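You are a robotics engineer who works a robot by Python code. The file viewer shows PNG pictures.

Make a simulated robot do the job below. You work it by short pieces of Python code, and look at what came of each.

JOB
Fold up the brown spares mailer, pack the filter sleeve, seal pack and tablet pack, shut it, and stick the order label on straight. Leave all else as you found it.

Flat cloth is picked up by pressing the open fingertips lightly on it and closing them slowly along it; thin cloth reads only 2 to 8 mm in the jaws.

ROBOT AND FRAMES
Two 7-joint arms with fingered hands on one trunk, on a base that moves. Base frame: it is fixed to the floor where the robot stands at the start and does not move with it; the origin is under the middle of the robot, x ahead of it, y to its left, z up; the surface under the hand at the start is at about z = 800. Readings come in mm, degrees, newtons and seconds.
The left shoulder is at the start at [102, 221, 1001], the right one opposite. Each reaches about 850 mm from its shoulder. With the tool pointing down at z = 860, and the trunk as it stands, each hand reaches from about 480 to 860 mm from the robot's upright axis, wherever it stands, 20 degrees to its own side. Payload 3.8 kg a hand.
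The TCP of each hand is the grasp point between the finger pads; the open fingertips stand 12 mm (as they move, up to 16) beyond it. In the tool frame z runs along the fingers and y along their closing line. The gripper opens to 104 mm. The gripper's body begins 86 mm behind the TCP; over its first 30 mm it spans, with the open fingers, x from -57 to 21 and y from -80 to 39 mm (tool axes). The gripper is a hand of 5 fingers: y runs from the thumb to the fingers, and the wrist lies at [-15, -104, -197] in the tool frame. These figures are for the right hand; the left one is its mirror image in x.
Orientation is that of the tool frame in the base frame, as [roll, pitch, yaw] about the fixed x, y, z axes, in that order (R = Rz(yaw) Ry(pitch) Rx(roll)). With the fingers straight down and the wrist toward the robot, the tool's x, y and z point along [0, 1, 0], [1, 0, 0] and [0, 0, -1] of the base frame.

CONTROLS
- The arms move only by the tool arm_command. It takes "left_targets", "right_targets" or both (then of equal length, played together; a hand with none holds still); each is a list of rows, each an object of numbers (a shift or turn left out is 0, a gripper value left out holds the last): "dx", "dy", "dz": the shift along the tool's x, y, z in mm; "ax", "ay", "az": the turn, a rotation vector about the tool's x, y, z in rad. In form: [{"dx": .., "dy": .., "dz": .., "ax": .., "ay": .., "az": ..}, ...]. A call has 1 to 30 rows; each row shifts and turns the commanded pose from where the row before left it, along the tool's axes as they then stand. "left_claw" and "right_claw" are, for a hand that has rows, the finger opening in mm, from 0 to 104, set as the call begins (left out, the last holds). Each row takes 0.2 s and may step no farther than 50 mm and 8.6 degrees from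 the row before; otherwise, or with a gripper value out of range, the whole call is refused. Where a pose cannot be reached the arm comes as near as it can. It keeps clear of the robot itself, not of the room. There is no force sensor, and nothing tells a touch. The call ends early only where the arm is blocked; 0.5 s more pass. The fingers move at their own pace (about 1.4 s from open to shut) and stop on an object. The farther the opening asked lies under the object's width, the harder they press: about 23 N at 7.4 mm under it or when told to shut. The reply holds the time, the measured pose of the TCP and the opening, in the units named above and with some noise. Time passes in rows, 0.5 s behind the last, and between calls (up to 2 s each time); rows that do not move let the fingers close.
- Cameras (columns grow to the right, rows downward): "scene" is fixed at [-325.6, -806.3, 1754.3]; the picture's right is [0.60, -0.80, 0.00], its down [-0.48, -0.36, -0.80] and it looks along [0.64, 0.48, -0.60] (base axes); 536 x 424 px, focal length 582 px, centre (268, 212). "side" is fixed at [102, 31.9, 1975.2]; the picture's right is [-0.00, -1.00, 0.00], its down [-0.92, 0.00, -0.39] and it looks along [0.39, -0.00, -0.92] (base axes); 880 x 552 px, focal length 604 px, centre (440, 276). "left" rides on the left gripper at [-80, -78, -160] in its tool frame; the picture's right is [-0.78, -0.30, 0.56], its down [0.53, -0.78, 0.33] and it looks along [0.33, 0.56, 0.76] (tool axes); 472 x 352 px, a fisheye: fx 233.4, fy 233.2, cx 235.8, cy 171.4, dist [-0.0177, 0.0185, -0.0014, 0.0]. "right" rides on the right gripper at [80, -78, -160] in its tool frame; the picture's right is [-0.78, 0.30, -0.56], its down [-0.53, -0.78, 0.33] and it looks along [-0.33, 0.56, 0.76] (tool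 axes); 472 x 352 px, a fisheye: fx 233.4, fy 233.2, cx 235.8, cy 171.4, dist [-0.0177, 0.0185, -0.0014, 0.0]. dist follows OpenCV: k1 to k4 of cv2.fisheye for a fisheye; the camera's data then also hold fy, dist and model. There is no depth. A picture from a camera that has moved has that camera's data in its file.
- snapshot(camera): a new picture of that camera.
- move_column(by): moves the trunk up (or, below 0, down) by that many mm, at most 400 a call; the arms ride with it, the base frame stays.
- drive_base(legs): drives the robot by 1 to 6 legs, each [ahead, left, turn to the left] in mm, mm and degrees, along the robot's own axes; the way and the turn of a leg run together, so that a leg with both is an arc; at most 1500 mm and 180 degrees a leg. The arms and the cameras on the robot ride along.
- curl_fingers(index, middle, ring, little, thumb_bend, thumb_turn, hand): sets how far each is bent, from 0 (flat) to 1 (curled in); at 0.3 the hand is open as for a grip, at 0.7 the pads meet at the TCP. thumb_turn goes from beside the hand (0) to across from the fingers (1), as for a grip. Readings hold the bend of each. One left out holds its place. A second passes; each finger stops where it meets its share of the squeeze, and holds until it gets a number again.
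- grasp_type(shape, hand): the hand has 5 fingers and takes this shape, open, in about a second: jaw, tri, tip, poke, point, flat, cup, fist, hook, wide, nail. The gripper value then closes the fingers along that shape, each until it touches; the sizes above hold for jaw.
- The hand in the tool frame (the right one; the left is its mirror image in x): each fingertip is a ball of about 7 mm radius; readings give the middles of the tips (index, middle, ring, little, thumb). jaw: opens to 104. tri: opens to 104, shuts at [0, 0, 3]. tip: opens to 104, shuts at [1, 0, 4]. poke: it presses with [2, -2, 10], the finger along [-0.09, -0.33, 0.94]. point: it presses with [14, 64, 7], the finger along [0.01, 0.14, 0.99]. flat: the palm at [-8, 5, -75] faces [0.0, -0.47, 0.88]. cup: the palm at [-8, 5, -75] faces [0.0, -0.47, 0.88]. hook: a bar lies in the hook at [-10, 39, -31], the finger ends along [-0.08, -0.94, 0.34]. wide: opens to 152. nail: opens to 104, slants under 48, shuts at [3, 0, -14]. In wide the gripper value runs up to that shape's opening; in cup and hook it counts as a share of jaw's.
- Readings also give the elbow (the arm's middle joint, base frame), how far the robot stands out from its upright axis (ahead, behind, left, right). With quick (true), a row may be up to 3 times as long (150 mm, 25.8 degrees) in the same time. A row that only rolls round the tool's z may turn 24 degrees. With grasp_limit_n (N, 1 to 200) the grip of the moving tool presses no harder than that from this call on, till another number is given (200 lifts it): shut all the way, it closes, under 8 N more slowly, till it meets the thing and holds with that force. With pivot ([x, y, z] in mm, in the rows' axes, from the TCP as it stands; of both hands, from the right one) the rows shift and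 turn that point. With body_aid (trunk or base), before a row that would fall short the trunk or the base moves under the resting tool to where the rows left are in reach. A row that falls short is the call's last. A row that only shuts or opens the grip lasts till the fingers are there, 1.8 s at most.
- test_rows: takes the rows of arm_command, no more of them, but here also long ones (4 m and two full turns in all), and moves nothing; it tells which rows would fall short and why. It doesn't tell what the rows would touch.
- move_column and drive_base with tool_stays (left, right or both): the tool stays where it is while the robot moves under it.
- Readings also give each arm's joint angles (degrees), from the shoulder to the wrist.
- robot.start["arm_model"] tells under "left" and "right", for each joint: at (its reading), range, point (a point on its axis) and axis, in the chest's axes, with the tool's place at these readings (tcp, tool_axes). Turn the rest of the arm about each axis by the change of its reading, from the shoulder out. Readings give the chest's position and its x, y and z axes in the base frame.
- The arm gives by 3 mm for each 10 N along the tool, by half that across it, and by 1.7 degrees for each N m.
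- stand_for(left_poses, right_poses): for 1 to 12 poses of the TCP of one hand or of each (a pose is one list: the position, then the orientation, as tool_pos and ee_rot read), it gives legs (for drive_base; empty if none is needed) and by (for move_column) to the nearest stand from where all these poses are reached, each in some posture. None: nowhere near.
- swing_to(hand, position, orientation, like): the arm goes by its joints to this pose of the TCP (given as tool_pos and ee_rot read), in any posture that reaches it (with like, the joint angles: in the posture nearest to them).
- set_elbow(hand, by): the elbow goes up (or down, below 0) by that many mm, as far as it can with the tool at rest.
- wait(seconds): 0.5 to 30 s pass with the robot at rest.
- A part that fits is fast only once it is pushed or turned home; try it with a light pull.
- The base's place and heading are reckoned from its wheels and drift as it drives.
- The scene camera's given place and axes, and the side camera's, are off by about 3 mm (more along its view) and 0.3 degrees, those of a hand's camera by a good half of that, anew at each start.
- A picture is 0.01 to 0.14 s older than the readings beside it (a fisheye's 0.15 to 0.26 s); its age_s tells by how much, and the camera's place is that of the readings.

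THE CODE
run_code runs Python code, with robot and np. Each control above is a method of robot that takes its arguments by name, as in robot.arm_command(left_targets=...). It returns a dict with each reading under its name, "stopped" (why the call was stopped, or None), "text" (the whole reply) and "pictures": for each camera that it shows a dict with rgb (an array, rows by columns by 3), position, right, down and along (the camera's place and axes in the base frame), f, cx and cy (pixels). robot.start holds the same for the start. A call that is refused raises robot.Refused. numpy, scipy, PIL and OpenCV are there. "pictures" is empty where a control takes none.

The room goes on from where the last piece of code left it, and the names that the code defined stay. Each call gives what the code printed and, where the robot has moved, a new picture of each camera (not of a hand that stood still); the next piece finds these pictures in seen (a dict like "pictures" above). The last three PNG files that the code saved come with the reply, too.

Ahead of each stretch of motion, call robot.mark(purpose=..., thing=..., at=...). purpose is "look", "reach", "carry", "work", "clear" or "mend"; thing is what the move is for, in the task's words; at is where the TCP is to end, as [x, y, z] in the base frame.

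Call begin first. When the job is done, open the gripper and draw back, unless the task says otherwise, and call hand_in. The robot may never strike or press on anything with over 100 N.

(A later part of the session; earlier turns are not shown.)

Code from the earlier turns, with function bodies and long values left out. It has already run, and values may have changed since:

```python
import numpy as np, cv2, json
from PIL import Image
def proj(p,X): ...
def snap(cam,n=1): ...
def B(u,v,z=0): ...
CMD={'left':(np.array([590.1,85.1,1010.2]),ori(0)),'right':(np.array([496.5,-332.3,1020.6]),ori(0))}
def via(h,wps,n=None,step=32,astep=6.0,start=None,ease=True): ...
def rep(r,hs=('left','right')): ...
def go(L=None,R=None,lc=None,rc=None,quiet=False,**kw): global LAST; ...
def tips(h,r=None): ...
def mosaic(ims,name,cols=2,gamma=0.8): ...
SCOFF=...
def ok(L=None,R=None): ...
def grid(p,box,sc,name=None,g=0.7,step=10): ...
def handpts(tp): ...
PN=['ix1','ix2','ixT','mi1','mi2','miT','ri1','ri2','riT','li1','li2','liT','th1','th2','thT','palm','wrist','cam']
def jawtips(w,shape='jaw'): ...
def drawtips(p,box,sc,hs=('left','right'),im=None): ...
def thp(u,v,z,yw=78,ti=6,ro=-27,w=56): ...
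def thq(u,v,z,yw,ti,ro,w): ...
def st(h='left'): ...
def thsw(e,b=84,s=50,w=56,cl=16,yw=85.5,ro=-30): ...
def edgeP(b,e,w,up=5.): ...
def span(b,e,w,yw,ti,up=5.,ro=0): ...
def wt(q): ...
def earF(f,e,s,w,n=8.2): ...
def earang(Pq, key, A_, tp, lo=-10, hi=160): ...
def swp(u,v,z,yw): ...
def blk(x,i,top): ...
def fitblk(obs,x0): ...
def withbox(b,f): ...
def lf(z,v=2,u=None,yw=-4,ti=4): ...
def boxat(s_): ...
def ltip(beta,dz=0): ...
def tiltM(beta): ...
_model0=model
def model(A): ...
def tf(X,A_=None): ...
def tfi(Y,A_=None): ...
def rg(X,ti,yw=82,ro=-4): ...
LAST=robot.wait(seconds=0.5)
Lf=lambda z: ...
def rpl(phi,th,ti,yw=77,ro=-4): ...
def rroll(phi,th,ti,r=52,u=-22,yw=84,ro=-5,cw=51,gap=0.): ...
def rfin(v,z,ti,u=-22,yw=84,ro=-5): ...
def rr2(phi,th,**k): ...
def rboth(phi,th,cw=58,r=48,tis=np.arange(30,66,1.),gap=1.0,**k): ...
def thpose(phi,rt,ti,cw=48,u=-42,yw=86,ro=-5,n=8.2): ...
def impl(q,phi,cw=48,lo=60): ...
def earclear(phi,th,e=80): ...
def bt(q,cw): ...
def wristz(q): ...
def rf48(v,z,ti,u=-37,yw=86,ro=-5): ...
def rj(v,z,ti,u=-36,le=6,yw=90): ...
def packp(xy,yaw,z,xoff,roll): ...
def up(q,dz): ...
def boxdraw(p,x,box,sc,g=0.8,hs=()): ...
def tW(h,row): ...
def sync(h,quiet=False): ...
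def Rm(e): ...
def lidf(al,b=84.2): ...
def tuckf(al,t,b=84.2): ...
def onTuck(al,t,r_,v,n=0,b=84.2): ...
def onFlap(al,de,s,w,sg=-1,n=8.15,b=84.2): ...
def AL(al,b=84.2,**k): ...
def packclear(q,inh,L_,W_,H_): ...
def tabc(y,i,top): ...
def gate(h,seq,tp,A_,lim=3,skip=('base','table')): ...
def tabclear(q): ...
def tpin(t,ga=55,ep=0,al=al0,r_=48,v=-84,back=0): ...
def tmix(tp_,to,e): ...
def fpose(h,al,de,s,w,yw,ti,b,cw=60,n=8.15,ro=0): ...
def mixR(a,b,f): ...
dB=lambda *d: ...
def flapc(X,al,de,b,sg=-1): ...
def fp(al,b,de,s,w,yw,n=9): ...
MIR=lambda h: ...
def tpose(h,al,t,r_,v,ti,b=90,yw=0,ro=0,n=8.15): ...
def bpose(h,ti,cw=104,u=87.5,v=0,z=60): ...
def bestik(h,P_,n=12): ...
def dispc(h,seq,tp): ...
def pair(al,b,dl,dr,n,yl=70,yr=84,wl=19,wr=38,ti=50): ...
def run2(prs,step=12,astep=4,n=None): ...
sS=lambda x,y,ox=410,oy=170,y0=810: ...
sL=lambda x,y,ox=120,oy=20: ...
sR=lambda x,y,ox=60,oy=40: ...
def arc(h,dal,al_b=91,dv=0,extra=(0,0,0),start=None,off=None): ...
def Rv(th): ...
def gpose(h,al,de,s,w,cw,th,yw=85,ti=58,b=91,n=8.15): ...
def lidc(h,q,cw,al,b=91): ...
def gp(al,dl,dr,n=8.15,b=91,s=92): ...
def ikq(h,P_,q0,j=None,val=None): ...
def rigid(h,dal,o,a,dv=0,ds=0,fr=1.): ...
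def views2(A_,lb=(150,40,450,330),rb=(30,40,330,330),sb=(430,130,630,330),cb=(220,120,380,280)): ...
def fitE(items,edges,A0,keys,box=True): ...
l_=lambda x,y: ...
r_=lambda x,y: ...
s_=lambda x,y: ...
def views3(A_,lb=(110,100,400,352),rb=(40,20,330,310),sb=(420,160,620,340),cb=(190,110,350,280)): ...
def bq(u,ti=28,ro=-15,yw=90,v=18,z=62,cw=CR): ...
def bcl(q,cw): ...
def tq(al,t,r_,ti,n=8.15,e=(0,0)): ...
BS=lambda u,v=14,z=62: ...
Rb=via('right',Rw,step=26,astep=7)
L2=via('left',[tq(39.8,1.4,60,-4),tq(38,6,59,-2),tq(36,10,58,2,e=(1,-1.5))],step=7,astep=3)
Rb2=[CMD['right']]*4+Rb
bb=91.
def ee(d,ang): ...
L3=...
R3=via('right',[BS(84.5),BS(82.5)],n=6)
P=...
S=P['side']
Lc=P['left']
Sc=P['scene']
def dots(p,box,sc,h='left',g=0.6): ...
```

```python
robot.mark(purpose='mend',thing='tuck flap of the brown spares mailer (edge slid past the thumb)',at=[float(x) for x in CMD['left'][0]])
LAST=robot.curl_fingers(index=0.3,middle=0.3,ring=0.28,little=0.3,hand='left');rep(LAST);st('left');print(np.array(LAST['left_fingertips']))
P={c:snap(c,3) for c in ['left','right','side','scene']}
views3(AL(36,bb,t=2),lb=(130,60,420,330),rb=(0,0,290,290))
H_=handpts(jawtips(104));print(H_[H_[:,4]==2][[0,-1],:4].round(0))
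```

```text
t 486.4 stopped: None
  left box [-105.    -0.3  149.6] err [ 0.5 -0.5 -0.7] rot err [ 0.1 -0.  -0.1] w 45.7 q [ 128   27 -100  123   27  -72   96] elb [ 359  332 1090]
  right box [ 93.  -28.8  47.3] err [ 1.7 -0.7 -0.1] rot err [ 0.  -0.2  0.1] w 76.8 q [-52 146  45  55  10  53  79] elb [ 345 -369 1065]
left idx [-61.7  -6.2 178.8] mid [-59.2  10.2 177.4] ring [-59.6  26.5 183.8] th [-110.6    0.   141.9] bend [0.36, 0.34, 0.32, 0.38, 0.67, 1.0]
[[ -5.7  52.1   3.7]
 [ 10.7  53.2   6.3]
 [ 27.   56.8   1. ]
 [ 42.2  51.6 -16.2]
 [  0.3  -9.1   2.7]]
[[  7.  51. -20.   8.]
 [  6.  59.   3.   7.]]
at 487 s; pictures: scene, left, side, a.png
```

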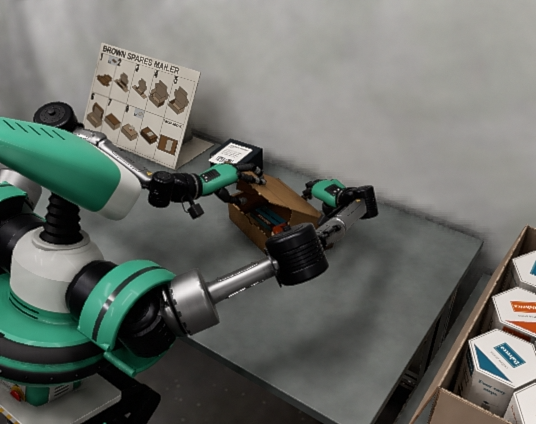

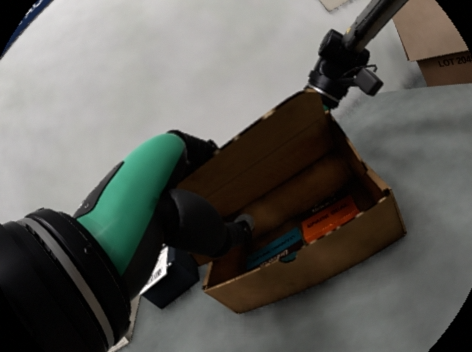

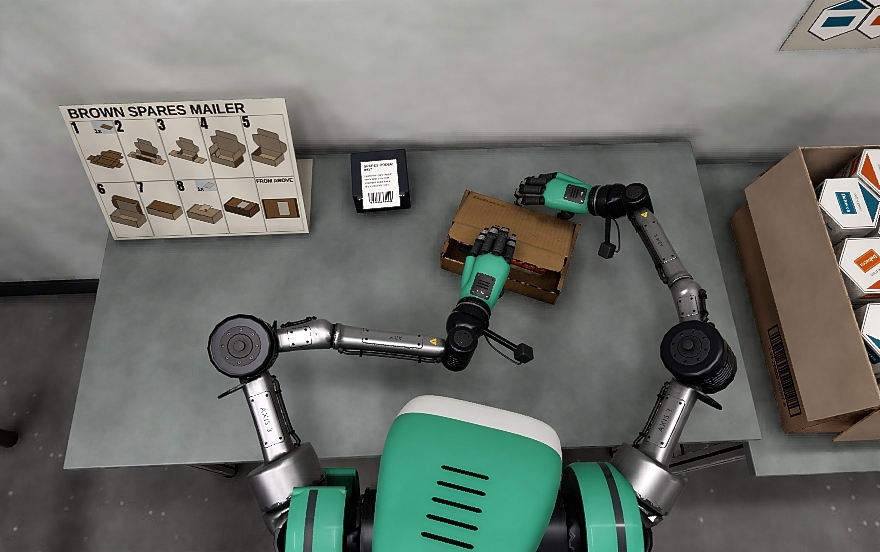

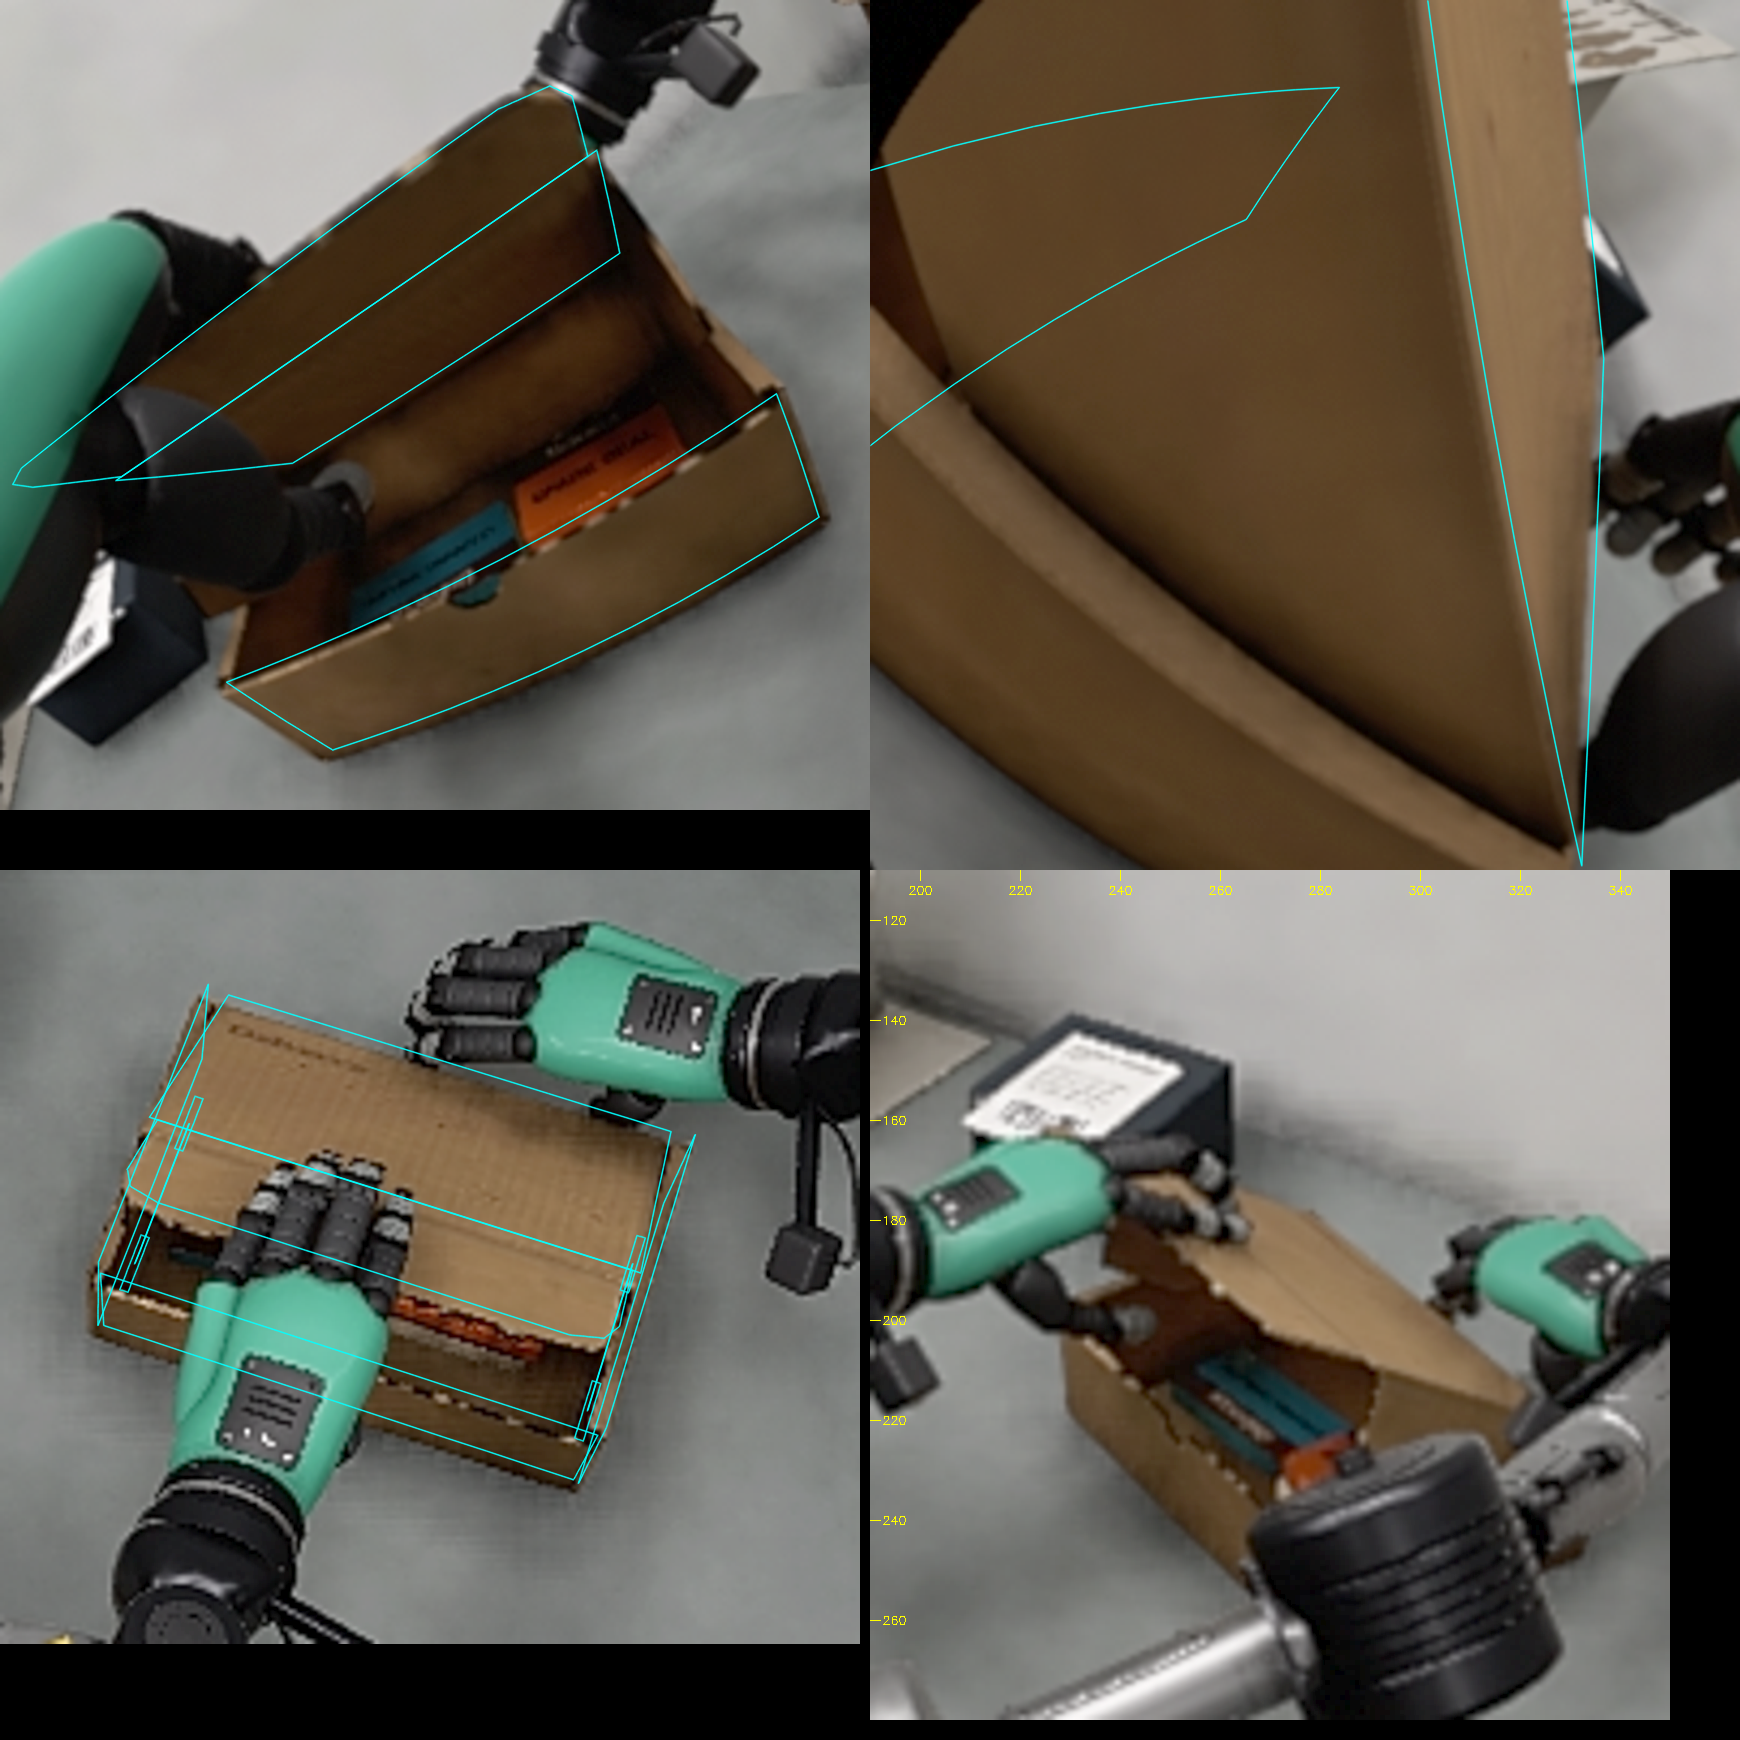

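```python
S=P['side'];Lc=P['left']
it=[((S,440.9,267.4),'f',3),((S,553.5,304.7),'sR',0),((S,469.5,190.7),'l',3),((S,576,224.5),'l',0),((Lc,204,289.3),'f',2),((Lc,239.3,313.3),'f',3),((Lc,390,189.3),'f',1),((Lc,406.3,232.7),'f',0)]
ed=[((Lc,253,126.5),'t',3,4),((Lc,290,99),'t',3,4),((S,530,265.3),'t',3,4),((S,460,243.3),'t',3,4),((S,540,248.5),'l',1,2),((S,462,225),'l',1,2)]
A=fitE(it,ed,AL(34,91,t=2,dL=88,dR=88),['b','l','t','f']);al=180-A['b']-A['l']
print(model(A)['f'][1],model(A)['l'][0]);st('right')
def tuckc(X,al,t,b): Cc,et,no=tuckf(al,t,b);return np.round([(X-Cc)@et,(X-Cc)@no],1)
print([tuckc(T,al,A['t'],A['b']) for T in tips('left')])
views3(A,lb=(130,60,420,330),rb=(0,0,290,290))
```

```text
[ 649.  -115.6  800. ] -19.1 {'b': 95.0, 'l': 48.4, 't': 1.8, 'f': 88.0} alpha 36.6 res [ 2.4  1.3  0.8 -0.4  1.3  2.8 -1.7 -0.2  1.2 -0.2  1.5  0.2 -0.5  1.4 -1.5  1.1  0.4 -0.6  0.5  0.  -0.2  0.2]
[ -81.6 -120.3   73.3] [  72.6 -111.7   73.2]
right idx [89.6 12.8 61.2] mid [106.6  11.7  64. ] ring [121.7  10.9  70.6] th [101.3 -71.4  25.1] bend [0.41, 0.41, 0.4, 0.41, 0.41, 0.99]
[array([13.2,  8.2]), array([10.2,  8.7]), array([14.1, 13.8]), array([31.9, 14.1]), array([ 32.2, -49.9])]
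at 487 s; pictures: a.png
```

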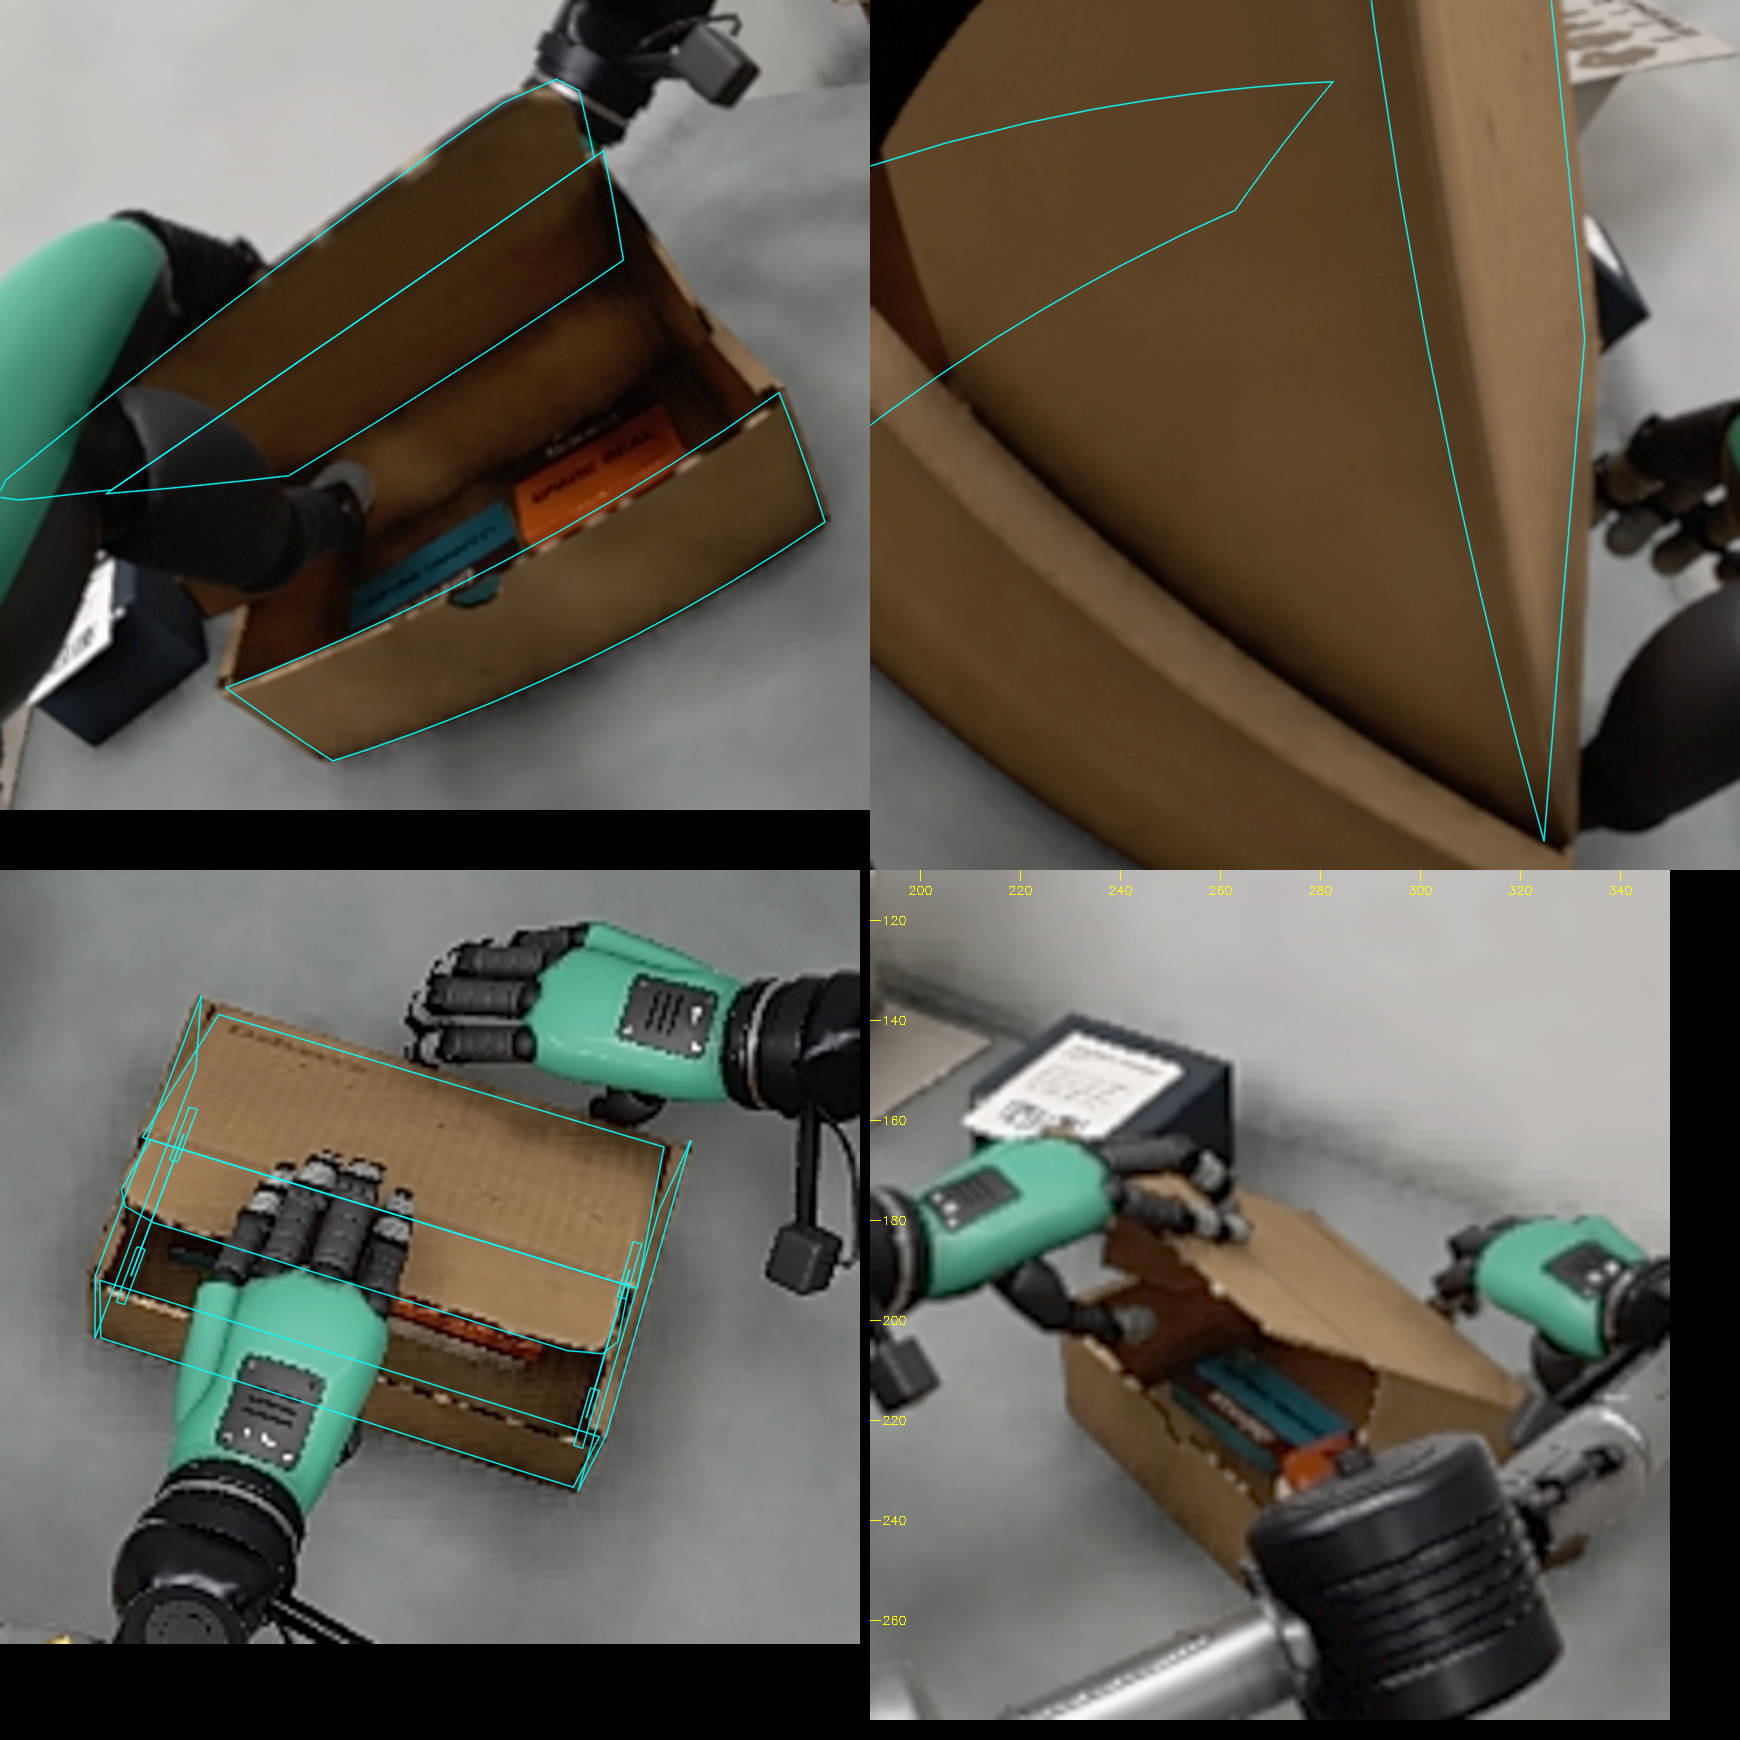

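```python
import inspect
for c in ['left','right','side','scene']: P[c]=snap(c,3)
views3(A)
rep(LAST);st('left');st('right')
```

```text
t 486.4 stopped: None
  left box [-99.7   0.9 149.6] err [ 0.5 -0.5 -0.7] rot err [ 0.1 -0.  -0.1] w 45.7 q [ 128   27 -100  123   27  -72   96] elb [ 359  332 1090]
  right box [ 98.  -30.2  47.3] err [ 1.7 -0.7 -0.1] rot err [ 0.  -0.2  0.1] w 76.8 q [-52 146  45  55  10  53  79] elb [ 345 -369 1065]
left idx [-56.4  -5.6 178.8] mid [-53.7  10.8 177.4] ring [-53.9  27.1 183.8] th [-105.2    1.3  141.9] bend [0.36, 0.34, 0.32, 0.38, 0.67, 1.0]
right idx [89.6 12.8 61.2] mid [106.6  11.7  64. ] ring [121.7  10.9  70.6] th [101.3 -71.4  25.1] bend [0.41, 0.41, 0.4, 0.41, 0.41, 0.99]
at 487 s; pictures: a.png
```

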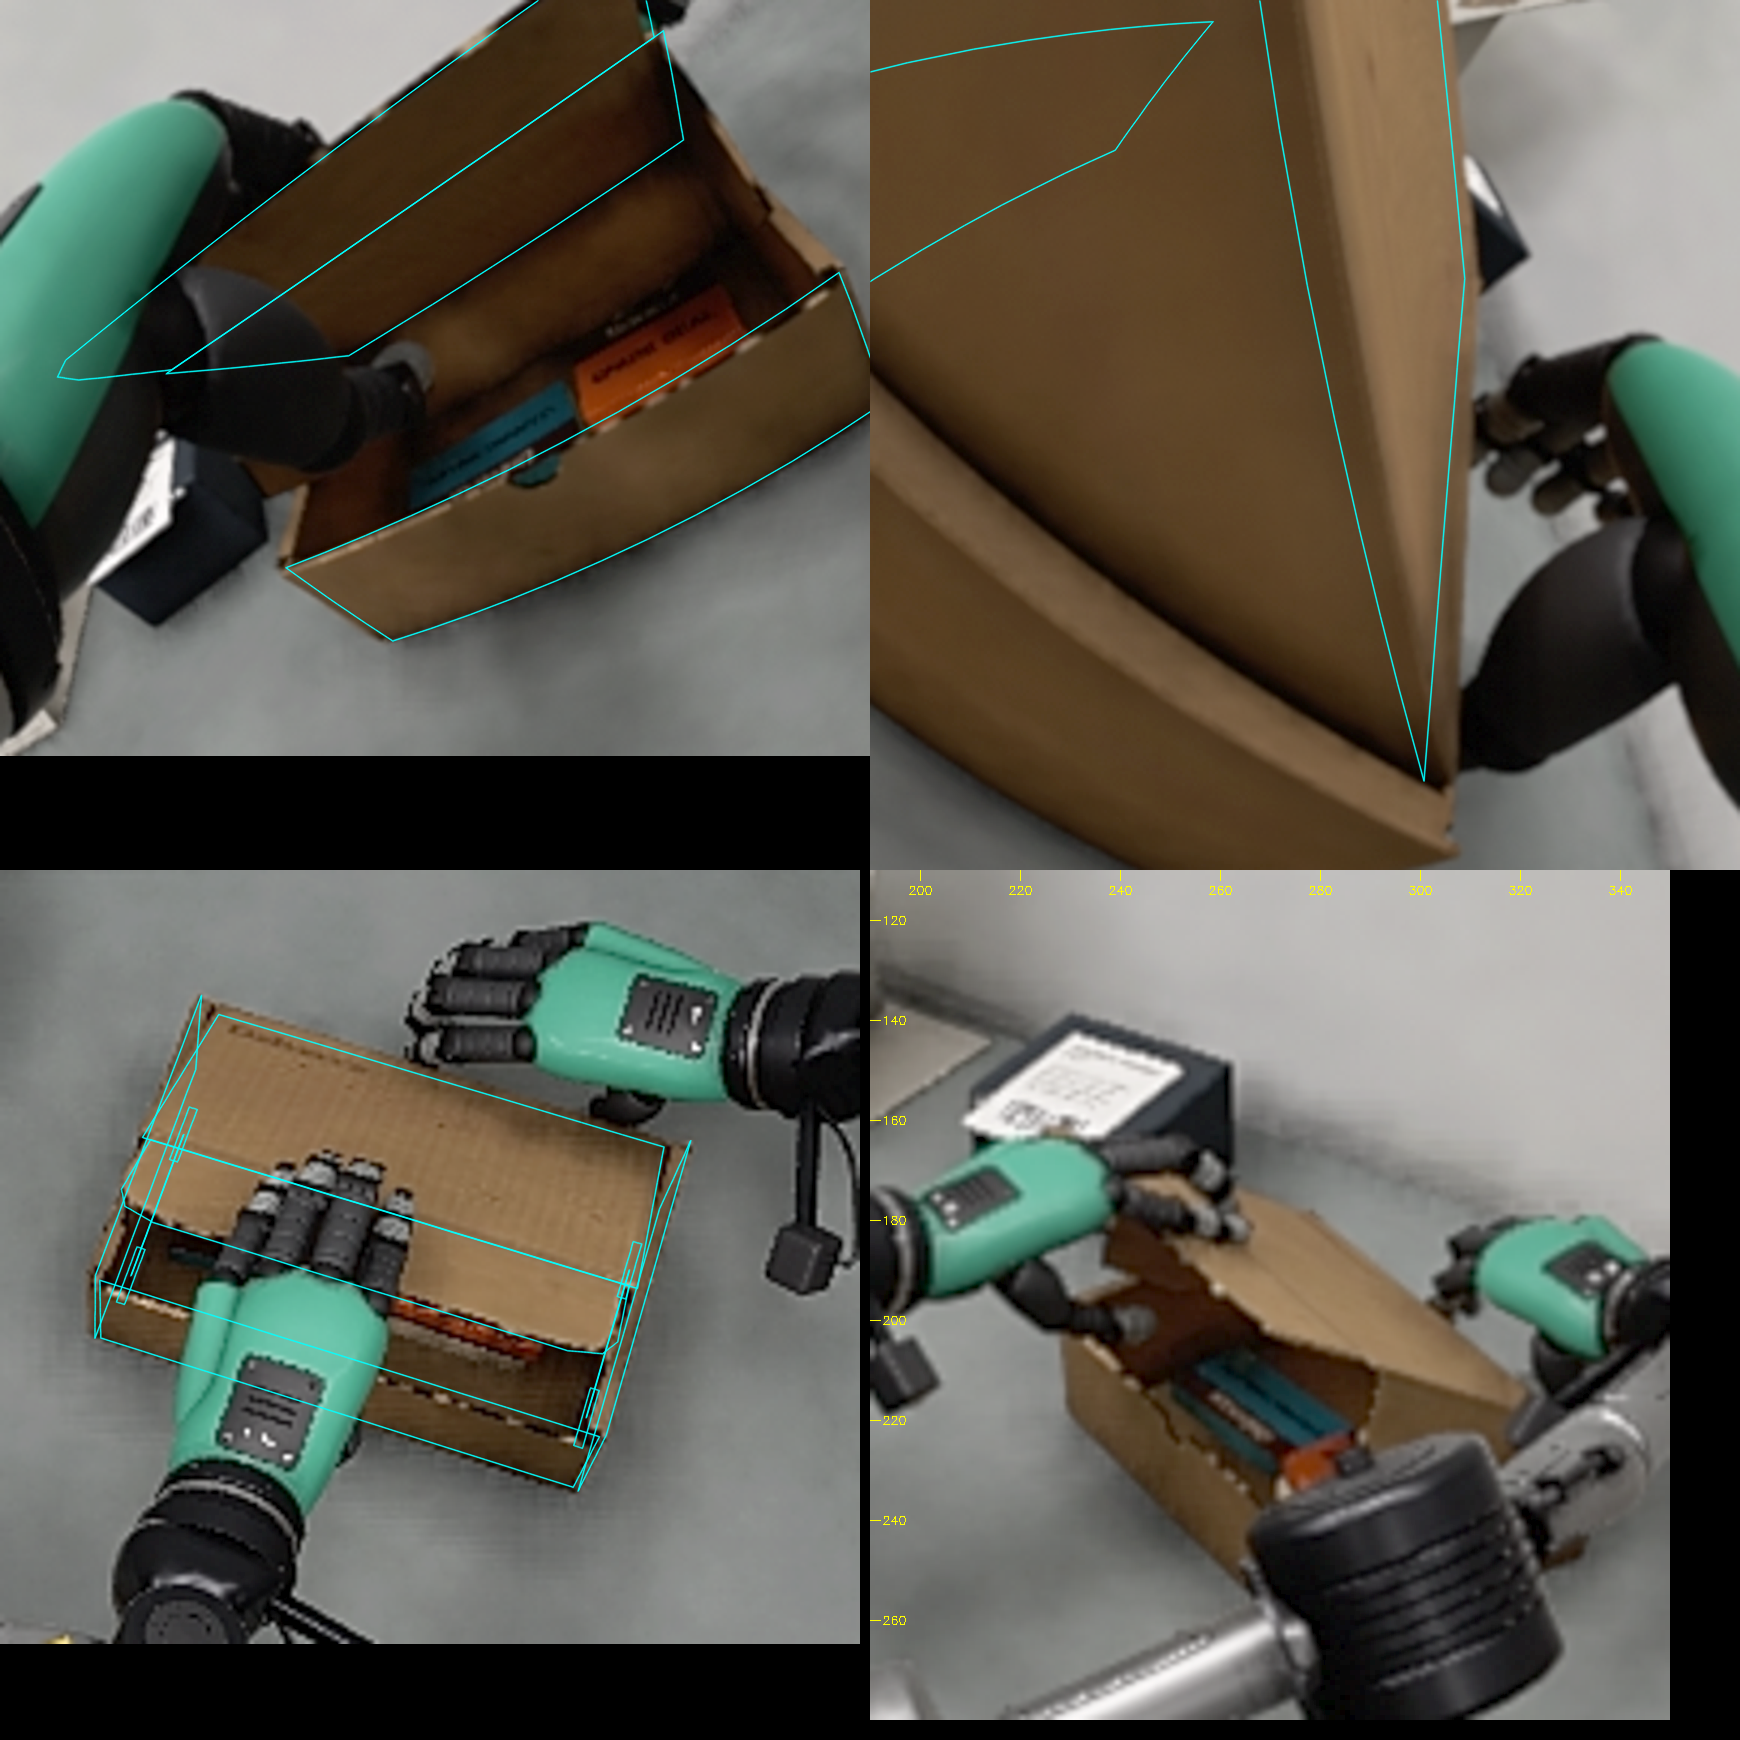

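```python
r=robot.snapshot(camera='side');print([k for k in r.keys()]);print(r['text'][:1500])
mosaic([grid(P['side'],(430,175,600,315),5.5,step=10),grid(P['left'],(170,90,410,290),3.9,step=10),grid(P['scene'],(215,150,345,265),6.7,step=10),grid(P['right'],(0,0,472,352),2,step=40)],'a.png',gamma=1.0)
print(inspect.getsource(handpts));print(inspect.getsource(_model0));print(PN)
```

```text
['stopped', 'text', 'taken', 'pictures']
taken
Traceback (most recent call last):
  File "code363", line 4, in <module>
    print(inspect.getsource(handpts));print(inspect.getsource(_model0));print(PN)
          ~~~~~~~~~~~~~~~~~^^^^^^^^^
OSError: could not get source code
at 487 s; pictures: a.png
```

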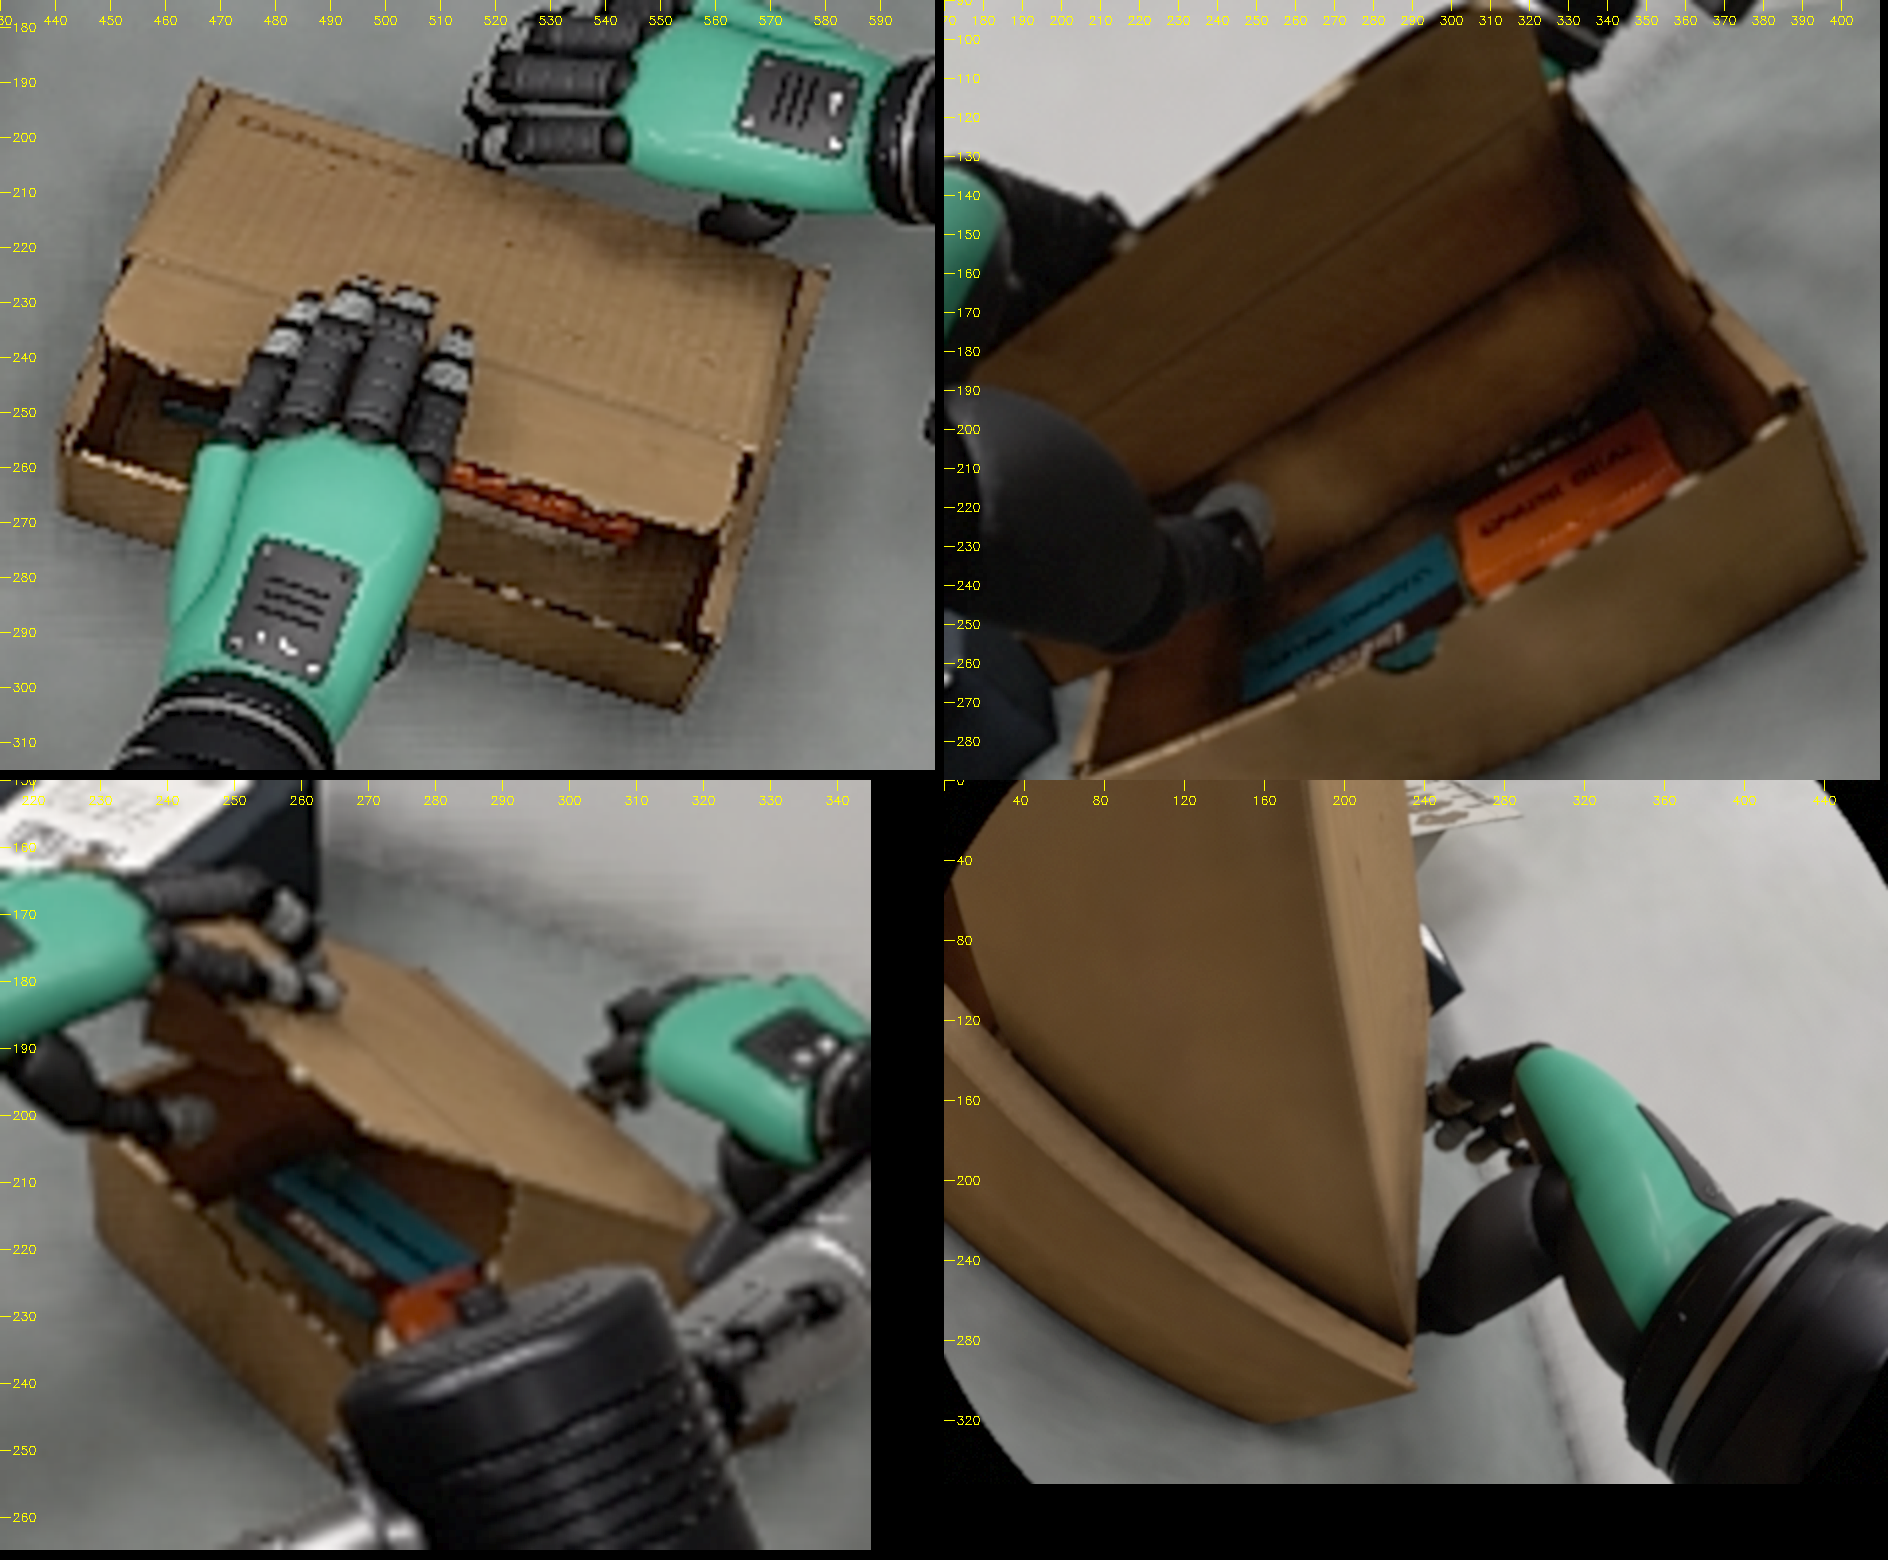

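```python
ps,pl,pc_=P['side'],P['left'],P['scene']
M=model(A)
for k in ['f','l','t','b']: print(k,M[k].round(1).tolist())
print(PN)
it=[((ps,553.5,304),'f',0),((ps,440.5,267.5),'f',3),((ps,558,292),'f',1),((ps,441.5,256),'f',2),((ps,566,256.5),'l',1),((ps,453.5,221),'l',2),((ps,575,223.5),'l',0),((ps,469.5,191.5),'l',3),((pl,404.5,232.5),'f',0),((pl,390,189),'f',1)]
ed=[((ps,530,264.5),'t',3,4),((ps,470,245.5),'t',3,4),((pl,267,113.5),'t',3,4),((pl,236,137.5),'t',3,4),((pl,334,229),'f',1,2),((pl,259,268.5),'f',1,2),((pl,260,161),'l',1,2),((pl,300,131),'l',1,2)]
A=fitE(it,ed,A,['b','f','l','t'])
views3(A)
st('left');st('right')
```

```text
f [[-79.0, -120.3, 0.0], [-81.6, -120.3, 73.3], [-81.6, 120.3, 73.3], [-79.0, 120.3, 0.0]]
l [[72.6, -111.7, 73.2], [-50.2, -111.7, 164.4], [-50.2, 111.7, 164.4], [72.6, 111.7, 73.2]]
t [[-50.2, -108.0, 164.4], [-90.9, -108.0, 192.7], [-101.6, -103.0, 200.1], [-106.5, -89.0, 203.5], [-106.5, 89.0, 203.5], [-101.6, 103.0, 200.1], [-90.9, 108.0, 192.7], [-50.2, 108.0, 164.4]]
b [[79.0, -120.3, 0.0], [72.6, -120.3, 73.2], [72.6, 120.3, 73.2], [79.0, 120.3, 0.0]]
['ix1', 'ix2', 'ixT', 'mi1', 'mi2', 'miT', 'ri1', 'ri2', 'riT', 'li1', 'li2', 'liT', 'th1', 'th2', 'thT', 'palm', 'wrist', 'cam']
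[ 650.1 -115.   800. ] -19.0 {'b': 94.7, 'f': 85.3, 'l': 48.9, 't': 0.5} alpha 36.4 res [-0.5 -1.1  2.6  0.9  0.6  0.6  0.8  0.4  1.8  0.1 -0.8  0.8 -1.1 -0.   0.9  1.4 -0.6  1.1  0.1  3.4  1.   0.2 -1.   0.4  0.4  0.5  1.9 -1. ]
left idx [-57.3  -6.4 178.8] mid [-54.5  10.  177.4] ring [-54.7  26.3 183.8] th [-106.     0.6  141.9] bend [0.36, 0.34, 0.32, 0.38, 0.67, 1.0]
right idx [88.7 11.7 61.2] mid [105.8  10.5  64. ] ring [120.8   9.7  70.6] th [100.3 -72.6  25.1] bend [0.41, 0.41, 0.4, 0.41, 0.41, 0.99]
at 487 s; pictures: a.png
```

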